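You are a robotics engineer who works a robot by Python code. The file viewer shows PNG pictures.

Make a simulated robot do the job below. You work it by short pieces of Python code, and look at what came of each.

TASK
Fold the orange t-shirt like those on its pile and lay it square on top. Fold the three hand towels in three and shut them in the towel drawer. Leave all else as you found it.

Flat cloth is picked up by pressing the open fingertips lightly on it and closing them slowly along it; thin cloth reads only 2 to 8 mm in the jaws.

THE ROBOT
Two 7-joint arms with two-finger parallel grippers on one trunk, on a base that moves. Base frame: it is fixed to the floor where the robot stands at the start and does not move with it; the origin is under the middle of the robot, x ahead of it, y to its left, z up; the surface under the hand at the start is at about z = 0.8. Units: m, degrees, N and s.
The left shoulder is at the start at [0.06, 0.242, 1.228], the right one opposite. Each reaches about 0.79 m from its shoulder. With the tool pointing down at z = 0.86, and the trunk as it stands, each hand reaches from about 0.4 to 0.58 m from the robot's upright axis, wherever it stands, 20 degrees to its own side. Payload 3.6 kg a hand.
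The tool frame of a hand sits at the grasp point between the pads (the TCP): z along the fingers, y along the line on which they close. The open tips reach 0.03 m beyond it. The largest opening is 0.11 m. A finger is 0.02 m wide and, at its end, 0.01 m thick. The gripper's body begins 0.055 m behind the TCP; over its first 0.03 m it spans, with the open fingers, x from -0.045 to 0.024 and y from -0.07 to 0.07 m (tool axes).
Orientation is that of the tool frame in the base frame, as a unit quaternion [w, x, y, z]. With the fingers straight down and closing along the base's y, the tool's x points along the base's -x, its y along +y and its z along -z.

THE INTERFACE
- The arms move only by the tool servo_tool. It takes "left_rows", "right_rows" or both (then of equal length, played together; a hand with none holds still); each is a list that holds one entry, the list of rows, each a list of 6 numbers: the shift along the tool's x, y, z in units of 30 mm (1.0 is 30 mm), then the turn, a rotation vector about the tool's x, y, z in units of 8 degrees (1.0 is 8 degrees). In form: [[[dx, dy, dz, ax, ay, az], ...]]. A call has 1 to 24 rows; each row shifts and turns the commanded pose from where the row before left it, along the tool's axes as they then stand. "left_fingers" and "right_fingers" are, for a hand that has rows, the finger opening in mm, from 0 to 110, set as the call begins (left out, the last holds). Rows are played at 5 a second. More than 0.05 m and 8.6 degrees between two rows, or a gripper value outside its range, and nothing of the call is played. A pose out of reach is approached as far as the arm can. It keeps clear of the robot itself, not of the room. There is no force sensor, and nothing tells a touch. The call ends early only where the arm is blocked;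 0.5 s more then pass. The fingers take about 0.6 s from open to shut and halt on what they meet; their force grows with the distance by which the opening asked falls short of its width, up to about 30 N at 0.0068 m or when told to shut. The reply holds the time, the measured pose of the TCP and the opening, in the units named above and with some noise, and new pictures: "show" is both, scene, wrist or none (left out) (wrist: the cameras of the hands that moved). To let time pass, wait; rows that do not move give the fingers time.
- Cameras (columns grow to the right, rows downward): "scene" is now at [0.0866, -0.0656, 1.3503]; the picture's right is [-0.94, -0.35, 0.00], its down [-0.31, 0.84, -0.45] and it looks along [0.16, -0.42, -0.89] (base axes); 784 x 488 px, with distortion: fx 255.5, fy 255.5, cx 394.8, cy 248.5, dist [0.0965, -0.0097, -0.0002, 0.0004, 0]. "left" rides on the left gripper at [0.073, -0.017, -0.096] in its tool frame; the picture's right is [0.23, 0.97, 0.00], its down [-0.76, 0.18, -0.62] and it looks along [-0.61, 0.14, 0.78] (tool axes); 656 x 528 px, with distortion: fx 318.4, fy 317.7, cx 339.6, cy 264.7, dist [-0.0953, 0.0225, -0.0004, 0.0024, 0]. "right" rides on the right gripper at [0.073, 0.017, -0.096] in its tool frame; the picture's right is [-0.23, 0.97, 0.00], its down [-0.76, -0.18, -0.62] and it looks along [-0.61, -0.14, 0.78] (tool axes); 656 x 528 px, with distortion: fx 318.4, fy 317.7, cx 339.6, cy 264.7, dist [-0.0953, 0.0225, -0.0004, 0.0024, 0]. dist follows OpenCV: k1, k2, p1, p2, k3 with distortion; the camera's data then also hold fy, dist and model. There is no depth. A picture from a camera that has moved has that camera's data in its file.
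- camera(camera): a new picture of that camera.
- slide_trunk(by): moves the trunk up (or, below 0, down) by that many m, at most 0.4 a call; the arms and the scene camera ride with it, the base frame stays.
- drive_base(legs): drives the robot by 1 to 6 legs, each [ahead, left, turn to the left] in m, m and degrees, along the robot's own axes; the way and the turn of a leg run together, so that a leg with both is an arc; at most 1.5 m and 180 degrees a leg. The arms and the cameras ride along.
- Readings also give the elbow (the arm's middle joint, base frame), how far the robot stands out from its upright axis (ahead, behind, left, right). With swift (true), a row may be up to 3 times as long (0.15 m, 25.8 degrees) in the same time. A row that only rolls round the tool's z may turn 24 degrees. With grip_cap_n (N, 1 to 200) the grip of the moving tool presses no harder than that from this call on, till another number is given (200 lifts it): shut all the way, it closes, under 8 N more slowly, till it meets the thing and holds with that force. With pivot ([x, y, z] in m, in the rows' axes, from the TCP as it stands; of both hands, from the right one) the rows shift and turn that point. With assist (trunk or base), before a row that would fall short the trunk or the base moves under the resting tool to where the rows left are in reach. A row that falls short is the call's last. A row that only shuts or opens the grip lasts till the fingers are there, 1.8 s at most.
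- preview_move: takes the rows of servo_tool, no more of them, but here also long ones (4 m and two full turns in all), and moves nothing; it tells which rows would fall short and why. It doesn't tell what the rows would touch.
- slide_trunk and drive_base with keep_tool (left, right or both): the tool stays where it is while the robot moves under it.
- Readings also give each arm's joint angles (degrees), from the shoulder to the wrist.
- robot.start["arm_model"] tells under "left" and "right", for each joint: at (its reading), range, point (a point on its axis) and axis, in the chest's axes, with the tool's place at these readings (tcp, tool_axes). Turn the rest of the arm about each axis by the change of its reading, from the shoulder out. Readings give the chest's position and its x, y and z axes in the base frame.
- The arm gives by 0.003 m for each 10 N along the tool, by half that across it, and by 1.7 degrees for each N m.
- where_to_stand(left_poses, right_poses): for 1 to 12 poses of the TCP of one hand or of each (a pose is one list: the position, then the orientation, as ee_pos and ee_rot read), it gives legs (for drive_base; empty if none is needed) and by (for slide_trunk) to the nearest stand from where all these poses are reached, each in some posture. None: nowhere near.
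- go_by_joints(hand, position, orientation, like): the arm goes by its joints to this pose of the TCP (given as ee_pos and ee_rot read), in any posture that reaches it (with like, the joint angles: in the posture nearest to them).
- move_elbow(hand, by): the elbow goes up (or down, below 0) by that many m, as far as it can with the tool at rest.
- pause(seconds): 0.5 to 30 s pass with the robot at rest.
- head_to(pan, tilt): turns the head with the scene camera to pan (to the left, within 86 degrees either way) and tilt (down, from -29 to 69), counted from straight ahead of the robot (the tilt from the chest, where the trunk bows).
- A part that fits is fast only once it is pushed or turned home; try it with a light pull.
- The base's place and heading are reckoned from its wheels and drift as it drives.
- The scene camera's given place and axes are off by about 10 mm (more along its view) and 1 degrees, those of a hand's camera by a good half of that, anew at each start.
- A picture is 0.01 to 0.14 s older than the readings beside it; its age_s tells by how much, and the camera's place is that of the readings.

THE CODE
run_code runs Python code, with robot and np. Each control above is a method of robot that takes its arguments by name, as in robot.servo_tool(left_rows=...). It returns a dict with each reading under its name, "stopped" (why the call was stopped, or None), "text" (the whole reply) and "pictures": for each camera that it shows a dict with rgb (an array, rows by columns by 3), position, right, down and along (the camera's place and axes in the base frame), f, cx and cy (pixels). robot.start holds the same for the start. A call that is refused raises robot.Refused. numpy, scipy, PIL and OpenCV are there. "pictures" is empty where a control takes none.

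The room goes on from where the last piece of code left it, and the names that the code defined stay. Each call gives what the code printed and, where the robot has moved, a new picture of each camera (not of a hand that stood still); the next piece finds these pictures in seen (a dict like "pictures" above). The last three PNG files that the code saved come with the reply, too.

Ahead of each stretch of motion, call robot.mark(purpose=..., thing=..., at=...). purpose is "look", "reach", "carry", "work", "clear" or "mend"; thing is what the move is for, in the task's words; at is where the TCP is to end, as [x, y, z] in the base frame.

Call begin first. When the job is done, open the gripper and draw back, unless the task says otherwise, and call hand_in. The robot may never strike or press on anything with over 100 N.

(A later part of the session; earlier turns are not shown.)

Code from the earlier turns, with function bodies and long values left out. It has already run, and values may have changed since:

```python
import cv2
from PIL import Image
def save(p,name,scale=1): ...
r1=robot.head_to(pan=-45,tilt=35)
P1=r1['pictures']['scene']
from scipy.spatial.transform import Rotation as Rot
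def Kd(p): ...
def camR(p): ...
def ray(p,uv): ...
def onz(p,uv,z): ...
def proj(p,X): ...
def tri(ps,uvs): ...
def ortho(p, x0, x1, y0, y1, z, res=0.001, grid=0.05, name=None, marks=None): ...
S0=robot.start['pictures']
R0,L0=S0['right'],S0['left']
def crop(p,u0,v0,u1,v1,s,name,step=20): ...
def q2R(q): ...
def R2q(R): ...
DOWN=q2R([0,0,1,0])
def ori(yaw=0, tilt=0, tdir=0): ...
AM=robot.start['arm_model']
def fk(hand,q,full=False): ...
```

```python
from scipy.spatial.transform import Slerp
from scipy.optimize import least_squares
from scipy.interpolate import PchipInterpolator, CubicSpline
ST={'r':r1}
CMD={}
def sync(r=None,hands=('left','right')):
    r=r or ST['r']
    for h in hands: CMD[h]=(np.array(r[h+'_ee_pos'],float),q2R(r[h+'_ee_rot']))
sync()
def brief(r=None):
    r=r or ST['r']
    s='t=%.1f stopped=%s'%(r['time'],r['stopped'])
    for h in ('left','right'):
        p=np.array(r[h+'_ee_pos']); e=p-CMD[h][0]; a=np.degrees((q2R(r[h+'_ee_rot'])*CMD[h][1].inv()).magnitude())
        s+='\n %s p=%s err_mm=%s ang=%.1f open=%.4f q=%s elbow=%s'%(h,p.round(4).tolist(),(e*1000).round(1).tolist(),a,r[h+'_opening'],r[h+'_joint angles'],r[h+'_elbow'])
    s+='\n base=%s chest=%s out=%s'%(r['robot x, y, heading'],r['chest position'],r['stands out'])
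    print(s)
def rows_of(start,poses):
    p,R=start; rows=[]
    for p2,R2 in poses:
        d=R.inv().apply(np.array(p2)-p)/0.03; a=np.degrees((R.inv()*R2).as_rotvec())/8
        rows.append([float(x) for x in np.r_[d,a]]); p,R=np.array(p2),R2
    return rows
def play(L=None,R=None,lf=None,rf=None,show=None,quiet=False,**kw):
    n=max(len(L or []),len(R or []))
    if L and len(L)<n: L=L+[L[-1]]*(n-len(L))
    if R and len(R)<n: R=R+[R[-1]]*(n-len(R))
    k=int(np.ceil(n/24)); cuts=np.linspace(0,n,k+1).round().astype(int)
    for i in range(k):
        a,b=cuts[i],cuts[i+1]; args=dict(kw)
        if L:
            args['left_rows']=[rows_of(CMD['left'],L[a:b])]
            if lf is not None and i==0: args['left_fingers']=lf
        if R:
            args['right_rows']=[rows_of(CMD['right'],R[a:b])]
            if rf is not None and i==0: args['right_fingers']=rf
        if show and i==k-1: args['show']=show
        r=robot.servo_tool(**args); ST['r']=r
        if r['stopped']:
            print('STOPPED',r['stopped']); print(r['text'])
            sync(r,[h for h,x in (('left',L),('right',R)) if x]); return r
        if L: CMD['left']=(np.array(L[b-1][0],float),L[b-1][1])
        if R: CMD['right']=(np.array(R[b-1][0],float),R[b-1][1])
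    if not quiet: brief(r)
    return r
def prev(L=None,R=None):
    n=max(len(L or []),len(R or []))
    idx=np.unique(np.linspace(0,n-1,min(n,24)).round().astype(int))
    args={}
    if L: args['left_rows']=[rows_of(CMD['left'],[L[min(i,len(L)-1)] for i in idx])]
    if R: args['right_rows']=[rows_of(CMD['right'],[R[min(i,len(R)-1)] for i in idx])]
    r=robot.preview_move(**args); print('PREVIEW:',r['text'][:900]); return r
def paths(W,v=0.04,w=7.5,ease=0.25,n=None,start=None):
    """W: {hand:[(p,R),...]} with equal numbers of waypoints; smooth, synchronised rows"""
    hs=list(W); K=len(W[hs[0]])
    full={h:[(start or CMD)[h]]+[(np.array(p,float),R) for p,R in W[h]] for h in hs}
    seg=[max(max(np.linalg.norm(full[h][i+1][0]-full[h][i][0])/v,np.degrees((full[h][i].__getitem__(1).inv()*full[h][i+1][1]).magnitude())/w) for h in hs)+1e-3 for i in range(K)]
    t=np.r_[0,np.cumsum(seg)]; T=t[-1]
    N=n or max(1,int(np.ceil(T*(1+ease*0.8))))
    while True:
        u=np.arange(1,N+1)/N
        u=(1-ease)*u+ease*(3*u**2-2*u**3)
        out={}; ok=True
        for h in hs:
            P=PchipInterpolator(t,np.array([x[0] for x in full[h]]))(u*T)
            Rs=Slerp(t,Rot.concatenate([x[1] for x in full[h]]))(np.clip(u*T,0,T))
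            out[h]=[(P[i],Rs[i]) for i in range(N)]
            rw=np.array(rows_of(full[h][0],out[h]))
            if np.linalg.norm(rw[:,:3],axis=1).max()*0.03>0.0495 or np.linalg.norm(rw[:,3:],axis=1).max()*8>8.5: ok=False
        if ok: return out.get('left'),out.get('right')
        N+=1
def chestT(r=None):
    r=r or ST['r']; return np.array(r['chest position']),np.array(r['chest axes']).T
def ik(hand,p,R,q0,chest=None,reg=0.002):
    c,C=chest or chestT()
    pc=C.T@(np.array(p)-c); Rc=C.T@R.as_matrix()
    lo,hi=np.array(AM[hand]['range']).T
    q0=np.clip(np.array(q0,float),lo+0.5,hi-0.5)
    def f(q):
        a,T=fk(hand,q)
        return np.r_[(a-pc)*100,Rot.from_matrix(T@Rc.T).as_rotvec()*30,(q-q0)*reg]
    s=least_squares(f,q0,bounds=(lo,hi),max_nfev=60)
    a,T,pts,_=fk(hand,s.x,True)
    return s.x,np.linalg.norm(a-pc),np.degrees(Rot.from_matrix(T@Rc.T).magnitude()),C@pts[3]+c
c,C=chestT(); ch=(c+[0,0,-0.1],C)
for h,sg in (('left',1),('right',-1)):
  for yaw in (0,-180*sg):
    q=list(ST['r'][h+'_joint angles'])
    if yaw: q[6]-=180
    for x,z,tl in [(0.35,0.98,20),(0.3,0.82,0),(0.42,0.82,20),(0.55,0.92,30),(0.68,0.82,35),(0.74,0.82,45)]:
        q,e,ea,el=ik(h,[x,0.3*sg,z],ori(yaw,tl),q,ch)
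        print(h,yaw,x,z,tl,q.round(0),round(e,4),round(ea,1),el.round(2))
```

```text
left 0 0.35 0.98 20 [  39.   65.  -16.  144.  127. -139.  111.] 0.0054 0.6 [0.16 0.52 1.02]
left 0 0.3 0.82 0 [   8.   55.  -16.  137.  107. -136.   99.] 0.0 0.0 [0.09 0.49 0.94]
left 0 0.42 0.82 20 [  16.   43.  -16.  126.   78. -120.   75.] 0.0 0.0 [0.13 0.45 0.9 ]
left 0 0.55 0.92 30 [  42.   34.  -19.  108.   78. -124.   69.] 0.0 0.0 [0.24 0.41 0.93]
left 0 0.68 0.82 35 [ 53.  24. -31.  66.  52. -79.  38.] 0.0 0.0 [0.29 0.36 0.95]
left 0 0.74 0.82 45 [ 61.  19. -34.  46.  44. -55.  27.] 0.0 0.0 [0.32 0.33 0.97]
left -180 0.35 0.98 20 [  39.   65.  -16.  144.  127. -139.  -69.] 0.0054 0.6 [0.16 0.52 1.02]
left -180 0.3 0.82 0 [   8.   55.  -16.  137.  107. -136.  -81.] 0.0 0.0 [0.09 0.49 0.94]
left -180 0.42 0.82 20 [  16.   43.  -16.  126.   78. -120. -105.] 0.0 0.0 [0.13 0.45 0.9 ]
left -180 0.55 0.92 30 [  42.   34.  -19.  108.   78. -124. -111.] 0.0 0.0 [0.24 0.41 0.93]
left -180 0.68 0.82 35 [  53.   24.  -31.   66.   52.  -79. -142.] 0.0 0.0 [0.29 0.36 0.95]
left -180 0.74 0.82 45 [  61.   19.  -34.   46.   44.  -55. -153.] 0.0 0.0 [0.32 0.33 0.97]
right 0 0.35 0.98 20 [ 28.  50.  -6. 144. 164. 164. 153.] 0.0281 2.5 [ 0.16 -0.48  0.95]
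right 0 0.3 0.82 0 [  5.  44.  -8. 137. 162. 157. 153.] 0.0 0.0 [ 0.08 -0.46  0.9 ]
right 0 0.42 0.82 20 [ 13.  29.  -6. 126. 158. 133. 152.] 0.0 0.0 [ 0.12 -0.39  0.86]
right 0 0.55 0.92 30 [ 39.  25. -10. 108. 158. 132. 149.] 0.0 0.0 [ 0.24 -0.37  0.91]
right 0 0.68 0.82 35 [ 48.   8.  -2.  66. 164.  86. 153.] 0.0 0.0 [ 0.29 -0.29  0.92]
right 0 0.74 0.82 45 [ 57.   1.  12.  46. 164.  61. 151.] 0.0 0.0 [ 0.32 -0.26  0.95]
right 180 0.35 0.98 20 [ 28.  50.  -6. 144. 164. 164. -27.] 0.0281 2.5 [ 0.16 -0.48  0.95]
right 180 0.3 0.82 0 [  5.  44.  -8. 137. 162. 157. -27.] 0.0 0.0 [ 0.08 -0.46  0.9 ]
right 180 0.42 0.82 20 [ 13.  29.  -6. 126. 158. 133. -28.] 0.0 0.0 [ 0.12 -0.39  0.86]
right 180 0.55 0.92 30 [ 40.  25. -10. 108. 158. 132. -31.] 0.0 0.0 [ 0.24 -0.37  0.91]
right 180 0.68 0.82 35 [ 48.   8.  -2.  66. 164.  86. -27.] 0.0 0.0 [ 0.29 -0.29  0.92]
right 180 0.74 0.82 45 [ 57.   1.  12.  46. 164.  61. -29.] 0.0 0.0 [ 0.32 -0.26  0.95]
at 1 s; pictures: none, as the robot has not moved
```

```python
th=np.radians(-18); nT=np.array([np.cos(th),np.sin(th),0]); mT=np.array([-np.sin(th),np.cos(th),0])
def ds(X): X=np.array(X).reshape(-1,3); return np.c_[X@nT,X@mT,X[:,2]].round(3).tolist()
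print('wall foot L',ds(onz(L0,[(398,287),(480,200),(560,110),(640,20)],0)))
print('corner',ds(onz(P1,[(149,399),(226,372),(130,470)],0)))
print('table corners',ds(onz(P1,[(228,240),(566,164),(759,218),(227,400)],0.785)),ds(onz(L0,[(398,310)],0.785)))
print('leg foot',tri([R0,L0],[(457,96),(330,89)]), ds(onz(L0,[(330,89)],0.01)),ds(onz(R0,[(457,96)],0.01)))
X,e=tri([R0,P1],[(385,106),(414,431)]); print('handle corner',ds(X),e)
X,e=tri([L0,P1],[(260,129),(316,484)]); print('drawer corner',ds(X),e)
X,e=tri([R0,P1],[(342.5,187),(417,400)]); print('label corner',ds(X),e)
print(proj(P1,[R0['position'],L0['position'],robot.start['right_ee_pos']]))
for p in ([0.42,-0.33,0.98],[0.45,-0.3,1.0]):
    print(ik('right',p,ori(0,20),[20,30,-16,126,78,-120,75]))
```

```text
wall foot L [[0.885, 0.703, 0.0], [0.441, 0.695, -0.0], [0.118, 0.682, 0.0], [-0.121, 0.671, 0.0]]
corner [[1.319, 0.731, 0.0], [1.291, 0.421, 0.0], [1.018, 0.728, 0.0]]
table corners [[1.292, 0.172, 0.785], [1.299, -1.997, 0.785], [0.407, -1.922, 0.785], [0.576, 0.164, 0.785]] [[0.376, 0.17, 0.785]]
leg foot (array([ 0.43934438, -0.01561153, -0.0341399 ]), [np.float64(0.0024750702999286243), np.float64(0.0024750702999285067)]) [[0.413, 0.118, 0.01]] [[0.419, 0.106, 0.01]]
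handle corner [[0.338, -0.183, 0.721]] [np.float64(0.015272263071744906), np.float64(0.015272263071744828)]
drawer corner [[0.412, 0.042, 0.558]] [np.float64(0.00992356222063591), np.float64(0.009923562220636084)]
label corner [[0.389, -0.212, 0.728]] [np.float64(0.010799820907939437), np.float64(0.01079982090793939)]
[[463.66826501 406.01581036]
 [276.08606779 549.94801264]
 [430.77677946 393.97558631]]
(array([  20.51319638,   49.72543806,  -10.26226352,  128.12673311,
         93.886687  , -127.96213958,   80.76999488]), np.float64(3.7434149938354537e-06), np.float64(0.0005655210544773199), array([ 0.13794406, -0.47635803,  1.03502129]))
(array([  34.02212135,   46.9299989 ,  -21.00806764,  123.99909211,
         97.95656023, -133.47613312,   88.68844846]), np.float64(6.272468729665918e-06), np.float64(0.0012738774346651401), array([ 0.18640205, -0.46244779,  1.0445295 ]))
at 1 s; pictures: none, as the robot has not moved
```

```python
L,R=paths({'left':[([0.35,0.03,0.88],ori(0,5)),([0.42,0.30,1.0],ori(0,25))],
           'right':[([0.29,-0.315,0.89],ori(0,8)),([0.40,-0.32,0.97],ori(0,25))]},v=0.045)
print(len(L)); prev(L,R)
```

```text
10
PREVIEW: every row is in reach
at 1 s; pictures: scene
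```

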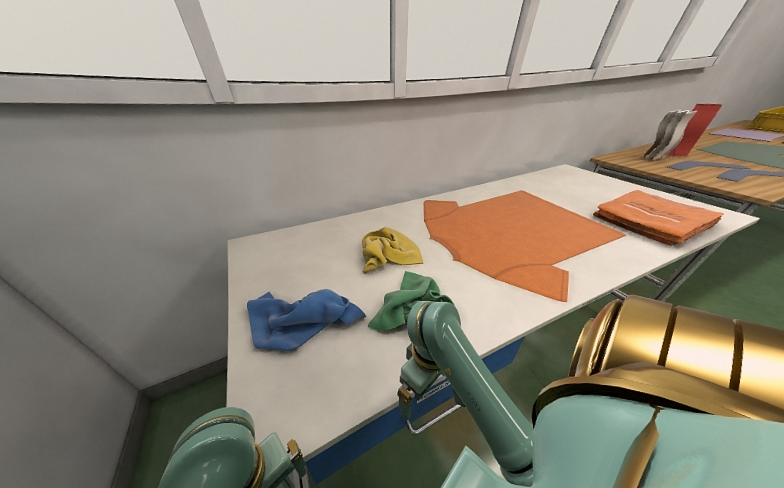

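```python
robot.mark(purpose="reach",thing="orange t-shirt",at=[0.40,-0.32,0.97])
r=play(L,R,lf=50,rf=50,show='both')
A1=r['pictures']
try:
    r=robot.go_by_joints(hand='right',position=[0.43,-0.32,1.0],orientation=R2q(ori(0,25)),like=[25,45,-12,126,90,-125,80])
    ST['r']=r; sync(r,['right']); brief(r)
except robot.Refused as e: print('refused',e)
r=robot.head_to(pan=0,tilt=52); ST['r']=r; P2=r['pictures']['scene']; save(P2,'a.png',2)
```

```text
t=4.8 stopped=None
 left p=[0.4206, 0.3002, 1.0007] err_mm=[0.6, 0.2, 0.7] ang=0.2 open=0.0503 q=[46.1, 68.7, -45.4, 133.5, 86.6, -102.1, 88.0] elbow=[0.1609, 0.525, 1.1379]
 right p=[0.4004, -0.3199, 0.9696] err_mm=[0.4, 0.1, -0.4] ang=0.2 open=0.0505 q=[12.1, 17.6, 9.3, 135.1, 134.2, 156.9, 119.1] elbow=[0.1181, -0.341, 0.936]
 base=[0.0014, -0.0002, 0.1] chest=[0.0407, -0.0003, 1.2291] out=[0.44, 0.27, 0.6, 0.4]
t=10.6 stopped=None
 left p=[0.4205, 0.3002, 1.0006] err_mm=[0.5, 0.2, 0.6] ang=0.2 open=0.0503 q=[46.1, 68.6, -45.4, 133.6, 86.6, -102.2, 88.2] elbow=[0.1609, 0.525, 1.1379]
 right p=[0.4304, -0.3201, 0.9993] err_mm=[0.0, 0.0, 0.0] ang=0.0 open=0.0505 q=[24.0, 52.9, -13.9, 130.4, 90.3, -122.1, 81.6] elbow=[0.146, -0.4859, 1.0509]
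 base=[0.0014, -0.0002, 0.1] chest=[0.0406, -0.0, 1.2292] out=[0.45, 0.27, 0.6, 0.56]
at 12 s; pictures: scene, right, left, a.png
```

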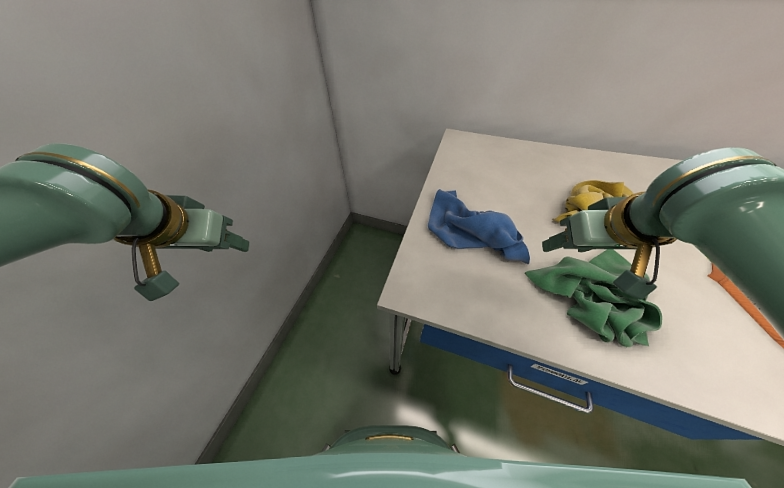

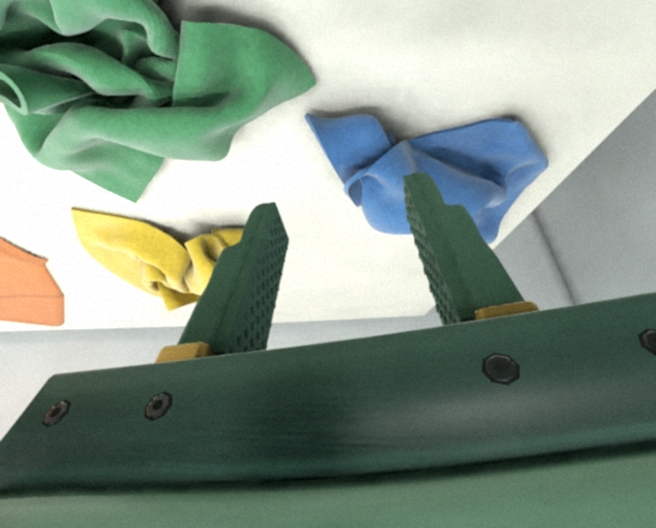

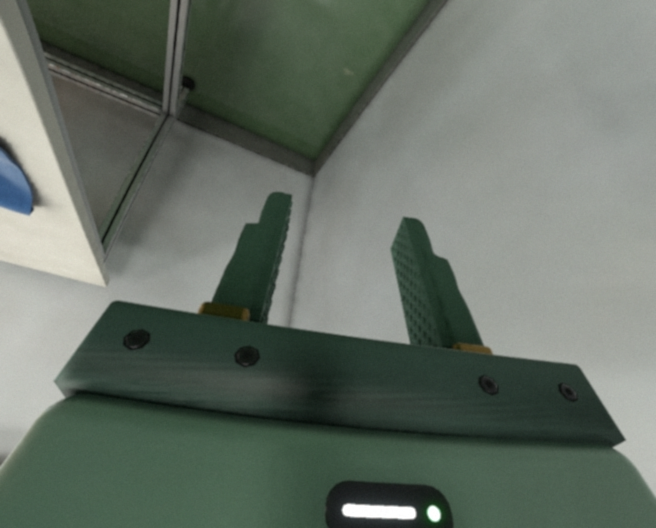

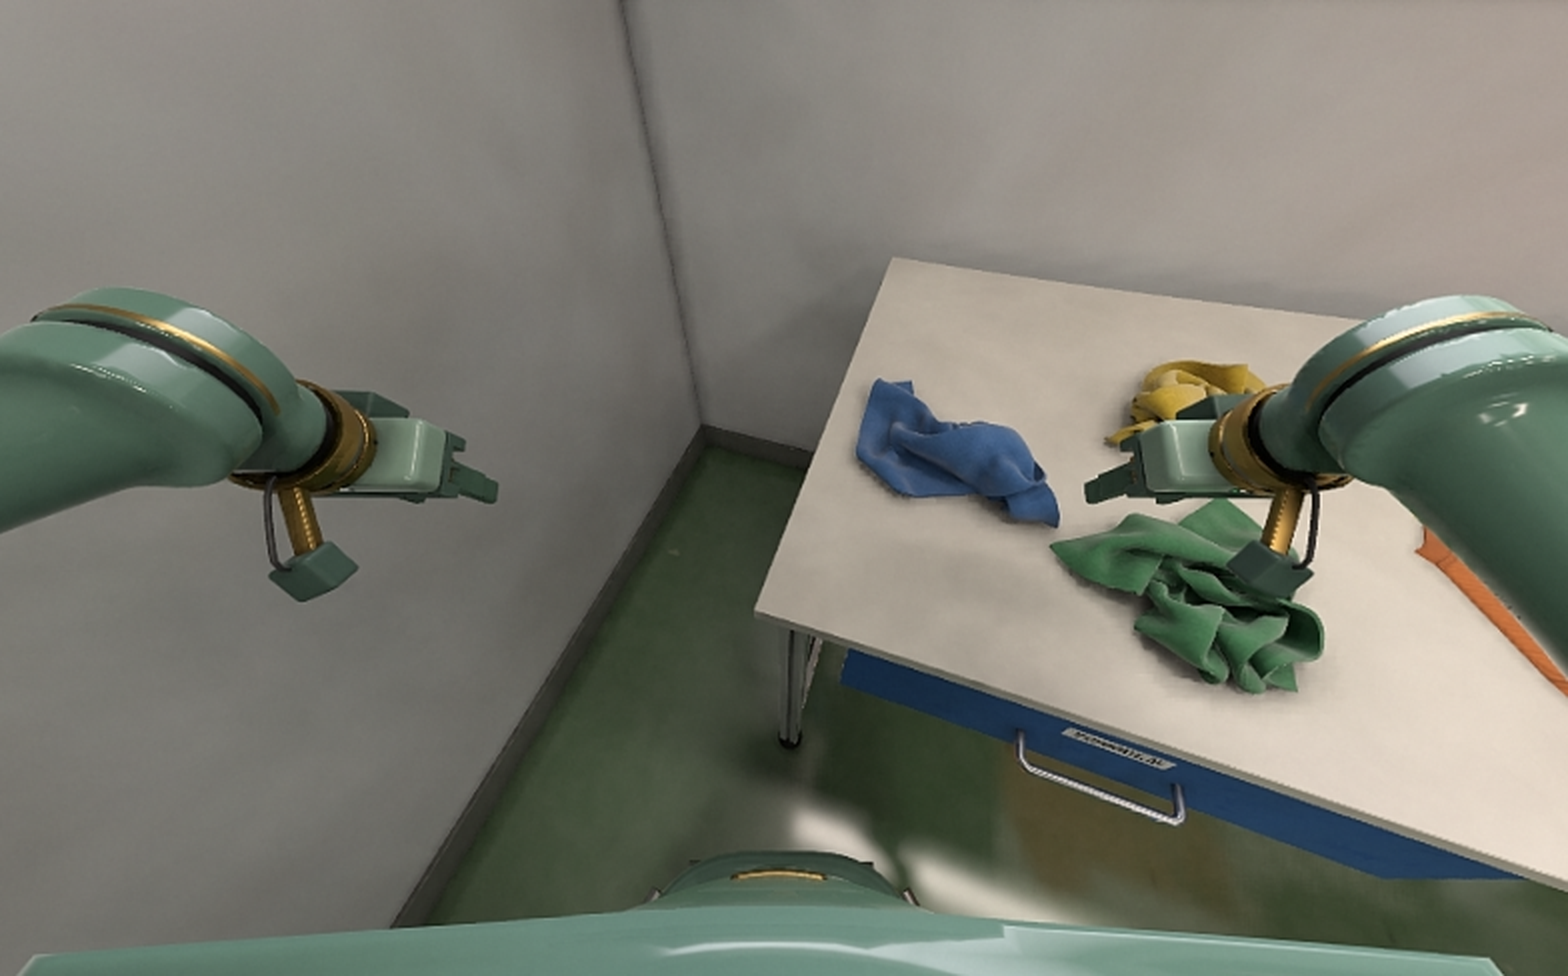

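```python
R2=seen['right']; L2=seen['left']
print({a:b for a,b in P2.items() if a!='rgb'})
for z in [0.2,0.3,0.6,0.79,1.2,1.25,1.3]: print(z,onz(P2,[(390,426),(392,455),(20,478),(745,478)],z).round(3).tolist())
for n,a,b in [('green tip',(525,272.5),(316,84)),('blue tip',(529,263),(305,115)),('green far',(609,249),(137,201))]:
    X,e=tri([P2,R2],[a,b]); print(n,X.round(4),np.round(e,4))
X,e=tri([P2,L0],[(377,305),(398,310)]); print('corner',X,e)
X,e=tri([P2,L2,P1],[(446,129),(106,286),(228,240)]); print('corner',X,e)
def tips(h,r=None):
    r=r or ST['r']; p=np.array(r[h+'_ee_pos']); R=q2R(r[h+'_ee_rot']); o=r[h+'_opening']/2
    return np.array([p+R.apply([sx*0.008,sy*o,0.03]) for sy in (-1,1) for sx in (-1,1)])
for h in ('left','right'): print(h,proj(P2,tips(h)).round(1).tolist(), proj(seen[h],tips(h)).round(1).tolist())
crop(P2,120,180,280,310,7,'c.png',10); crop(P2,510,180,670,310,7,'d.png',10)
```

```text
{'position': array([ 1.4690e-01, -1.0000e-04,  1.3651e+00]), 'right': array([-0.0017, -1.    ,  0.    ]), 'down': array([-0.7879,  0.0013, -0.6159]), 'along': array([ 0.6159, -0.001 , -0.7879]), 'f': 255.5, 'cx': 394.8, 'cy': 248.5, 'fy': 255.5, 'dist': array([ 0.0965, -0.0097, -0.0002,  0.0004,  0.    ]), 'model': 'radial', 'age_s': 0.029}
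0.2 [[0.234, 0.017, 0.2], [0.157, 0.01, 0.2], [0.156, 1.163, 0.2], [0.148, -1.09, 0.2]]
0.3 [[0.227, 0.016, 0.3], [0.156, 0.009, 0.3], [0.155, 1.063, 0.3], [0.148, -0.997, 0.3]]
0.6 [[0.204, 0.011, 0.6], [0.154, 0.006, 0.6], [0.153, 0.764, 0.6], [0.148, -0.716, 0.6]]
0.79 [[0.19, 0.009, 0.79], [0.152, 0.005, 0.79], [0.151, 0.574, 0.79], [0.147, -0.538, 0.79]]
1.2 [[0.159, 0.002, 1.2], [0.148, 0.001, 1.2], [0.148, 0.165, 1.2], [0.147, -0.155, 1.2]]
1.25 [[0.156, 0.002, 1.25], [0.148, 0.001, 1.25], [0.148, 0.115, 1.25], [0.147, -0.108, 1.25]]
1.3 [[0.152, 0.001, 1.3], [0.147, 0.0, 1.3], [0.147, 0.065, 1.3], [0.147, -0.061, 1.3]]
green tip [ 0.4992 -0.3321  0.7973] [0.0106 0.0106]
blue tip [ 0.5313 -0.3527  0.7924] [0.0112 0.0112]
green far [ 0.719  -0.7482  0.6296] [0.0063 0.0063]
corner [0.4266783  0.04775573 0.77312118] [np.float64(0.00534948063464132), np.float64(0.005349480634641297)]
corner [ 1.24836036 -0.23045496  0.79165686] [np.float64(0.007504312190117435), np.float64(0.012995115884900968), np.float64(0.009977535431390952)]
left [[245.9, 253.1], [244.7, 261.6], [216.8, 253.1], [215.3, 261.8]] [[281.2, 222.7], [285.7, 191.5], [386.0, 243.1], [397.1, 214.7]]
right [[581.0, 248.8], [582.5, 257.3], [552.0, 248.8], [553.2, 257.2]] [[291.0, 244.3], [279.8, 215.9], [396.3, 223.8], [391.8, 192.5]]
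at 12 s; pictures: c.png, d.png
```

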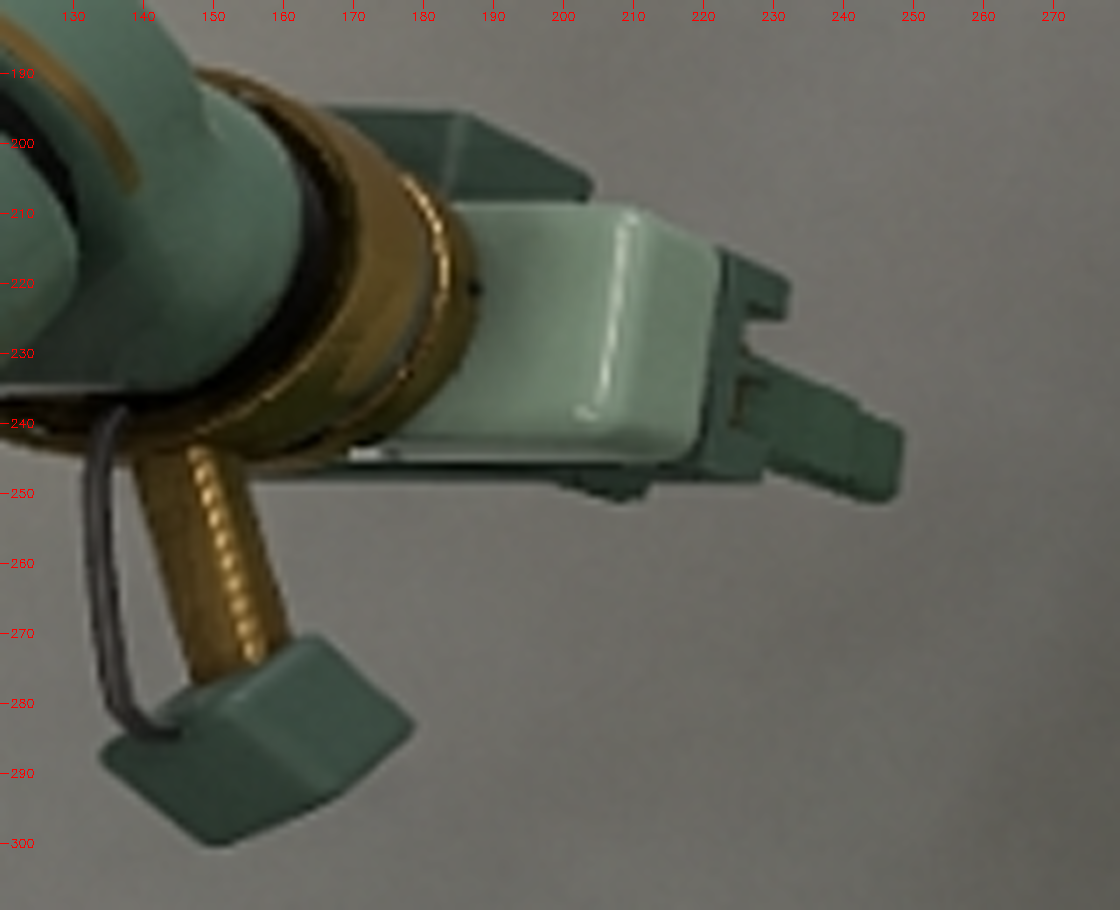

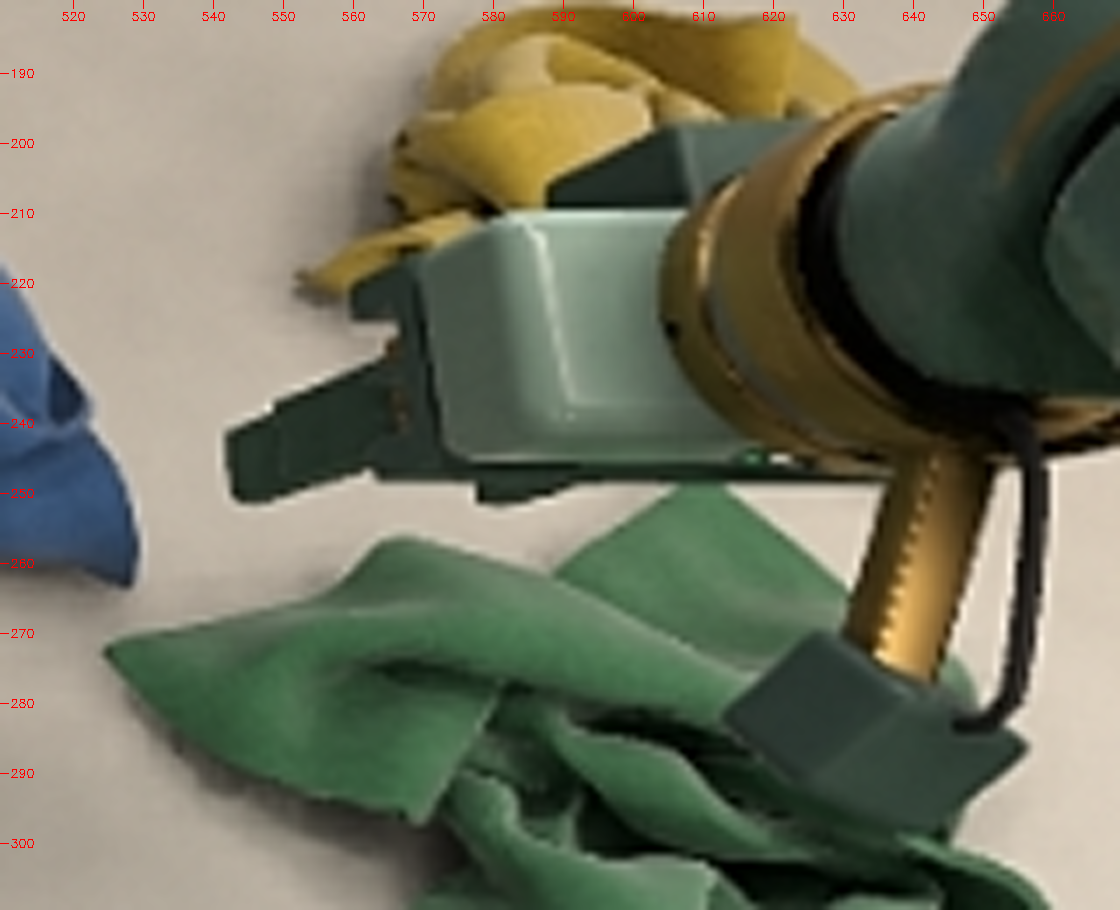

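```python
crop(A1['right'],0,0,656,400,2.4,'a.png',20); crop(R2,0,0,656,400,2.4,'b.png',20); crop(S0['scene'],0,0,480,300,3.2,'c.png',20)
```

```text
at 12 s; pictures: a.png, b.png, c.png
```

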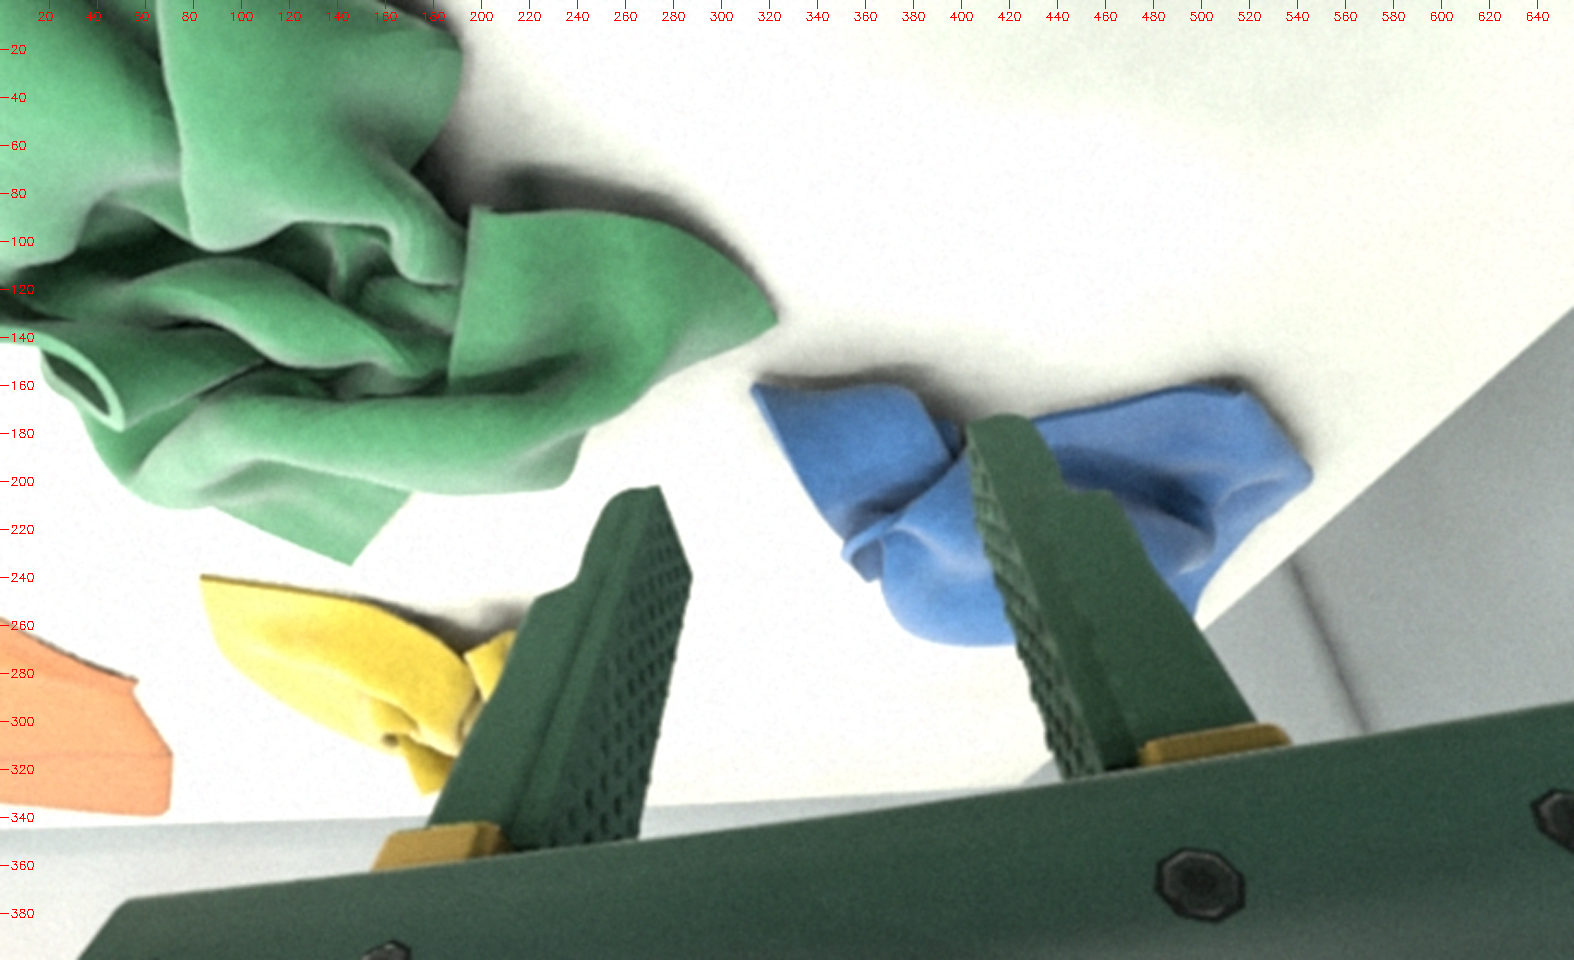

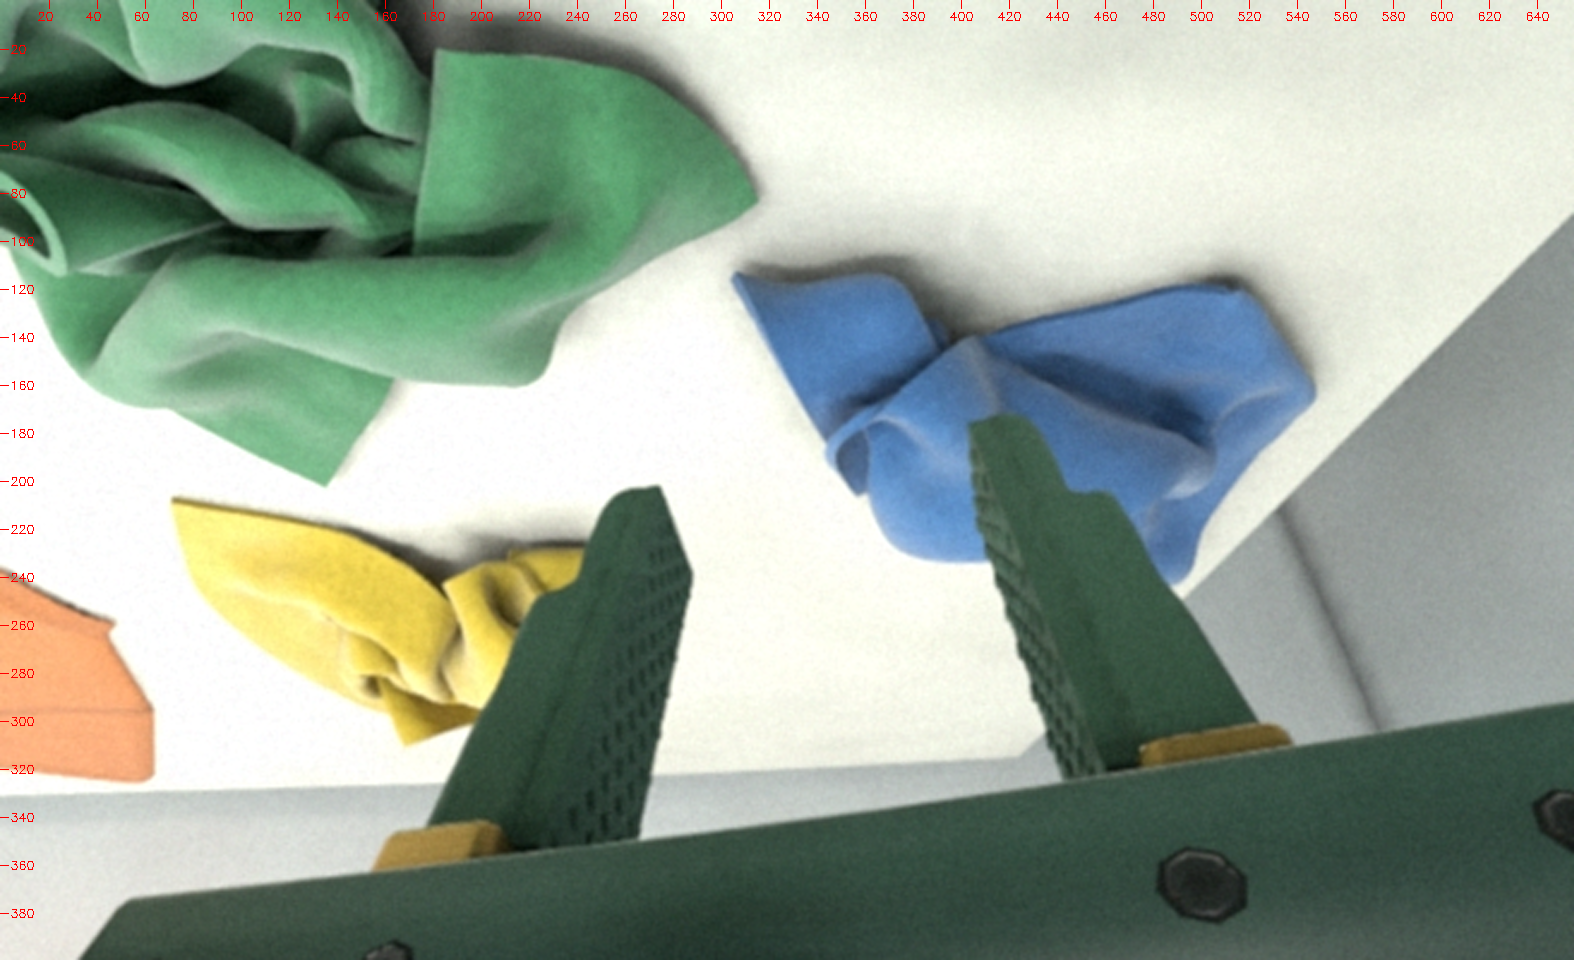

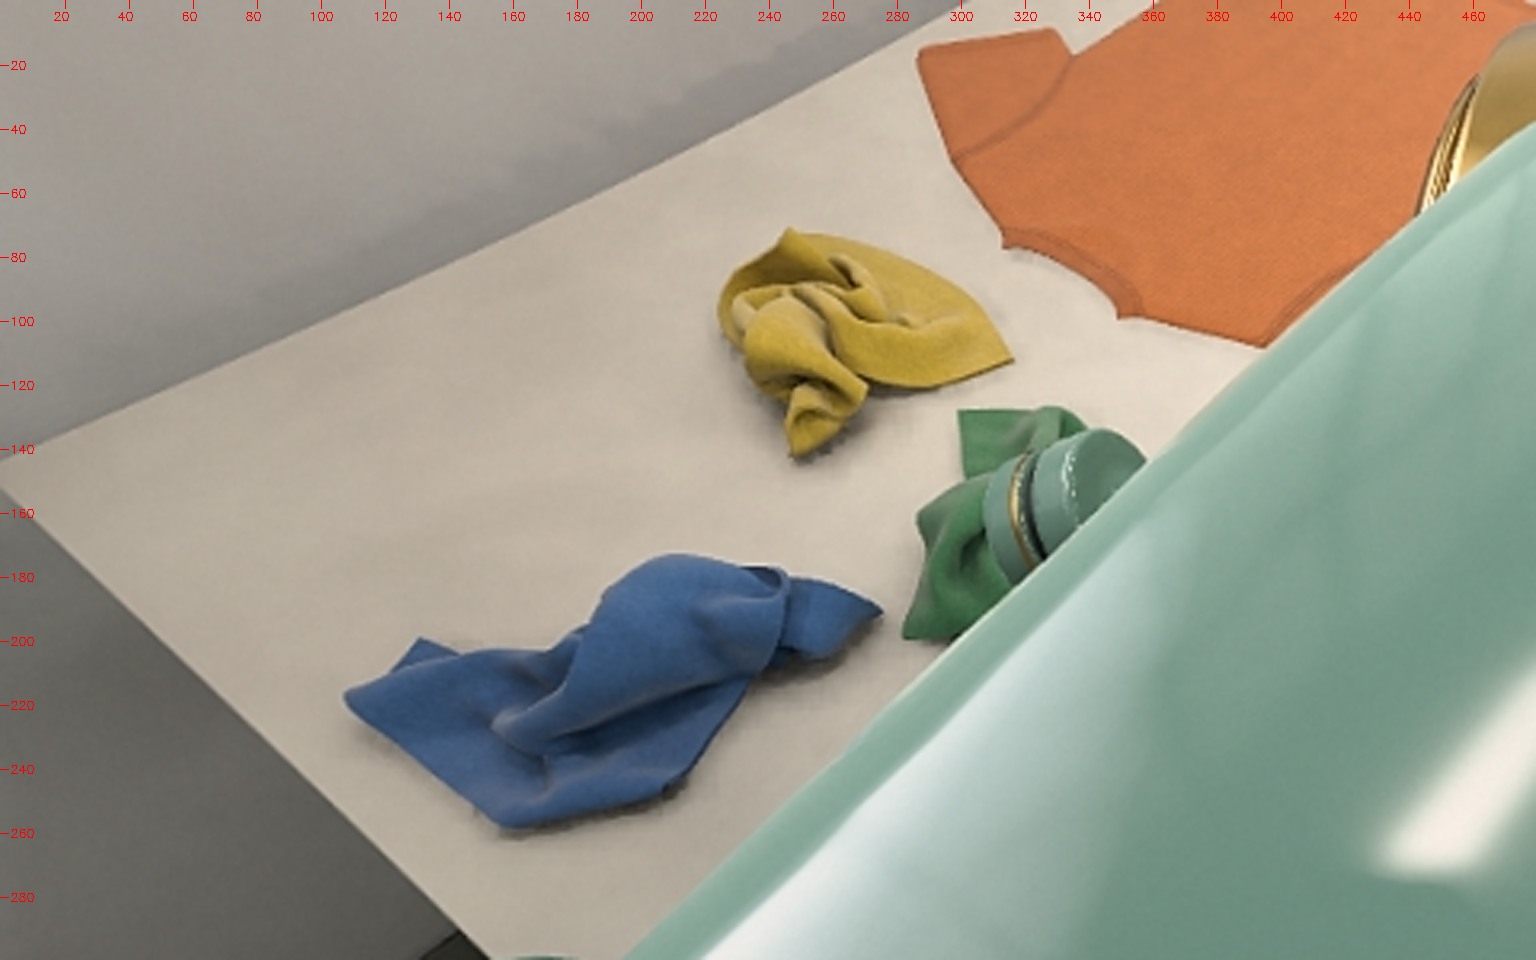

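```python
crop(P1,220,180,580,370,4.4,'a.png',10); crop(P2,340,110,700,450,3.4,'b.png',10); crop(L2,0,0,480,340,3,'c.png',20)
```

```text
at 12 s; pictures: a.png, b.png, c.png
```

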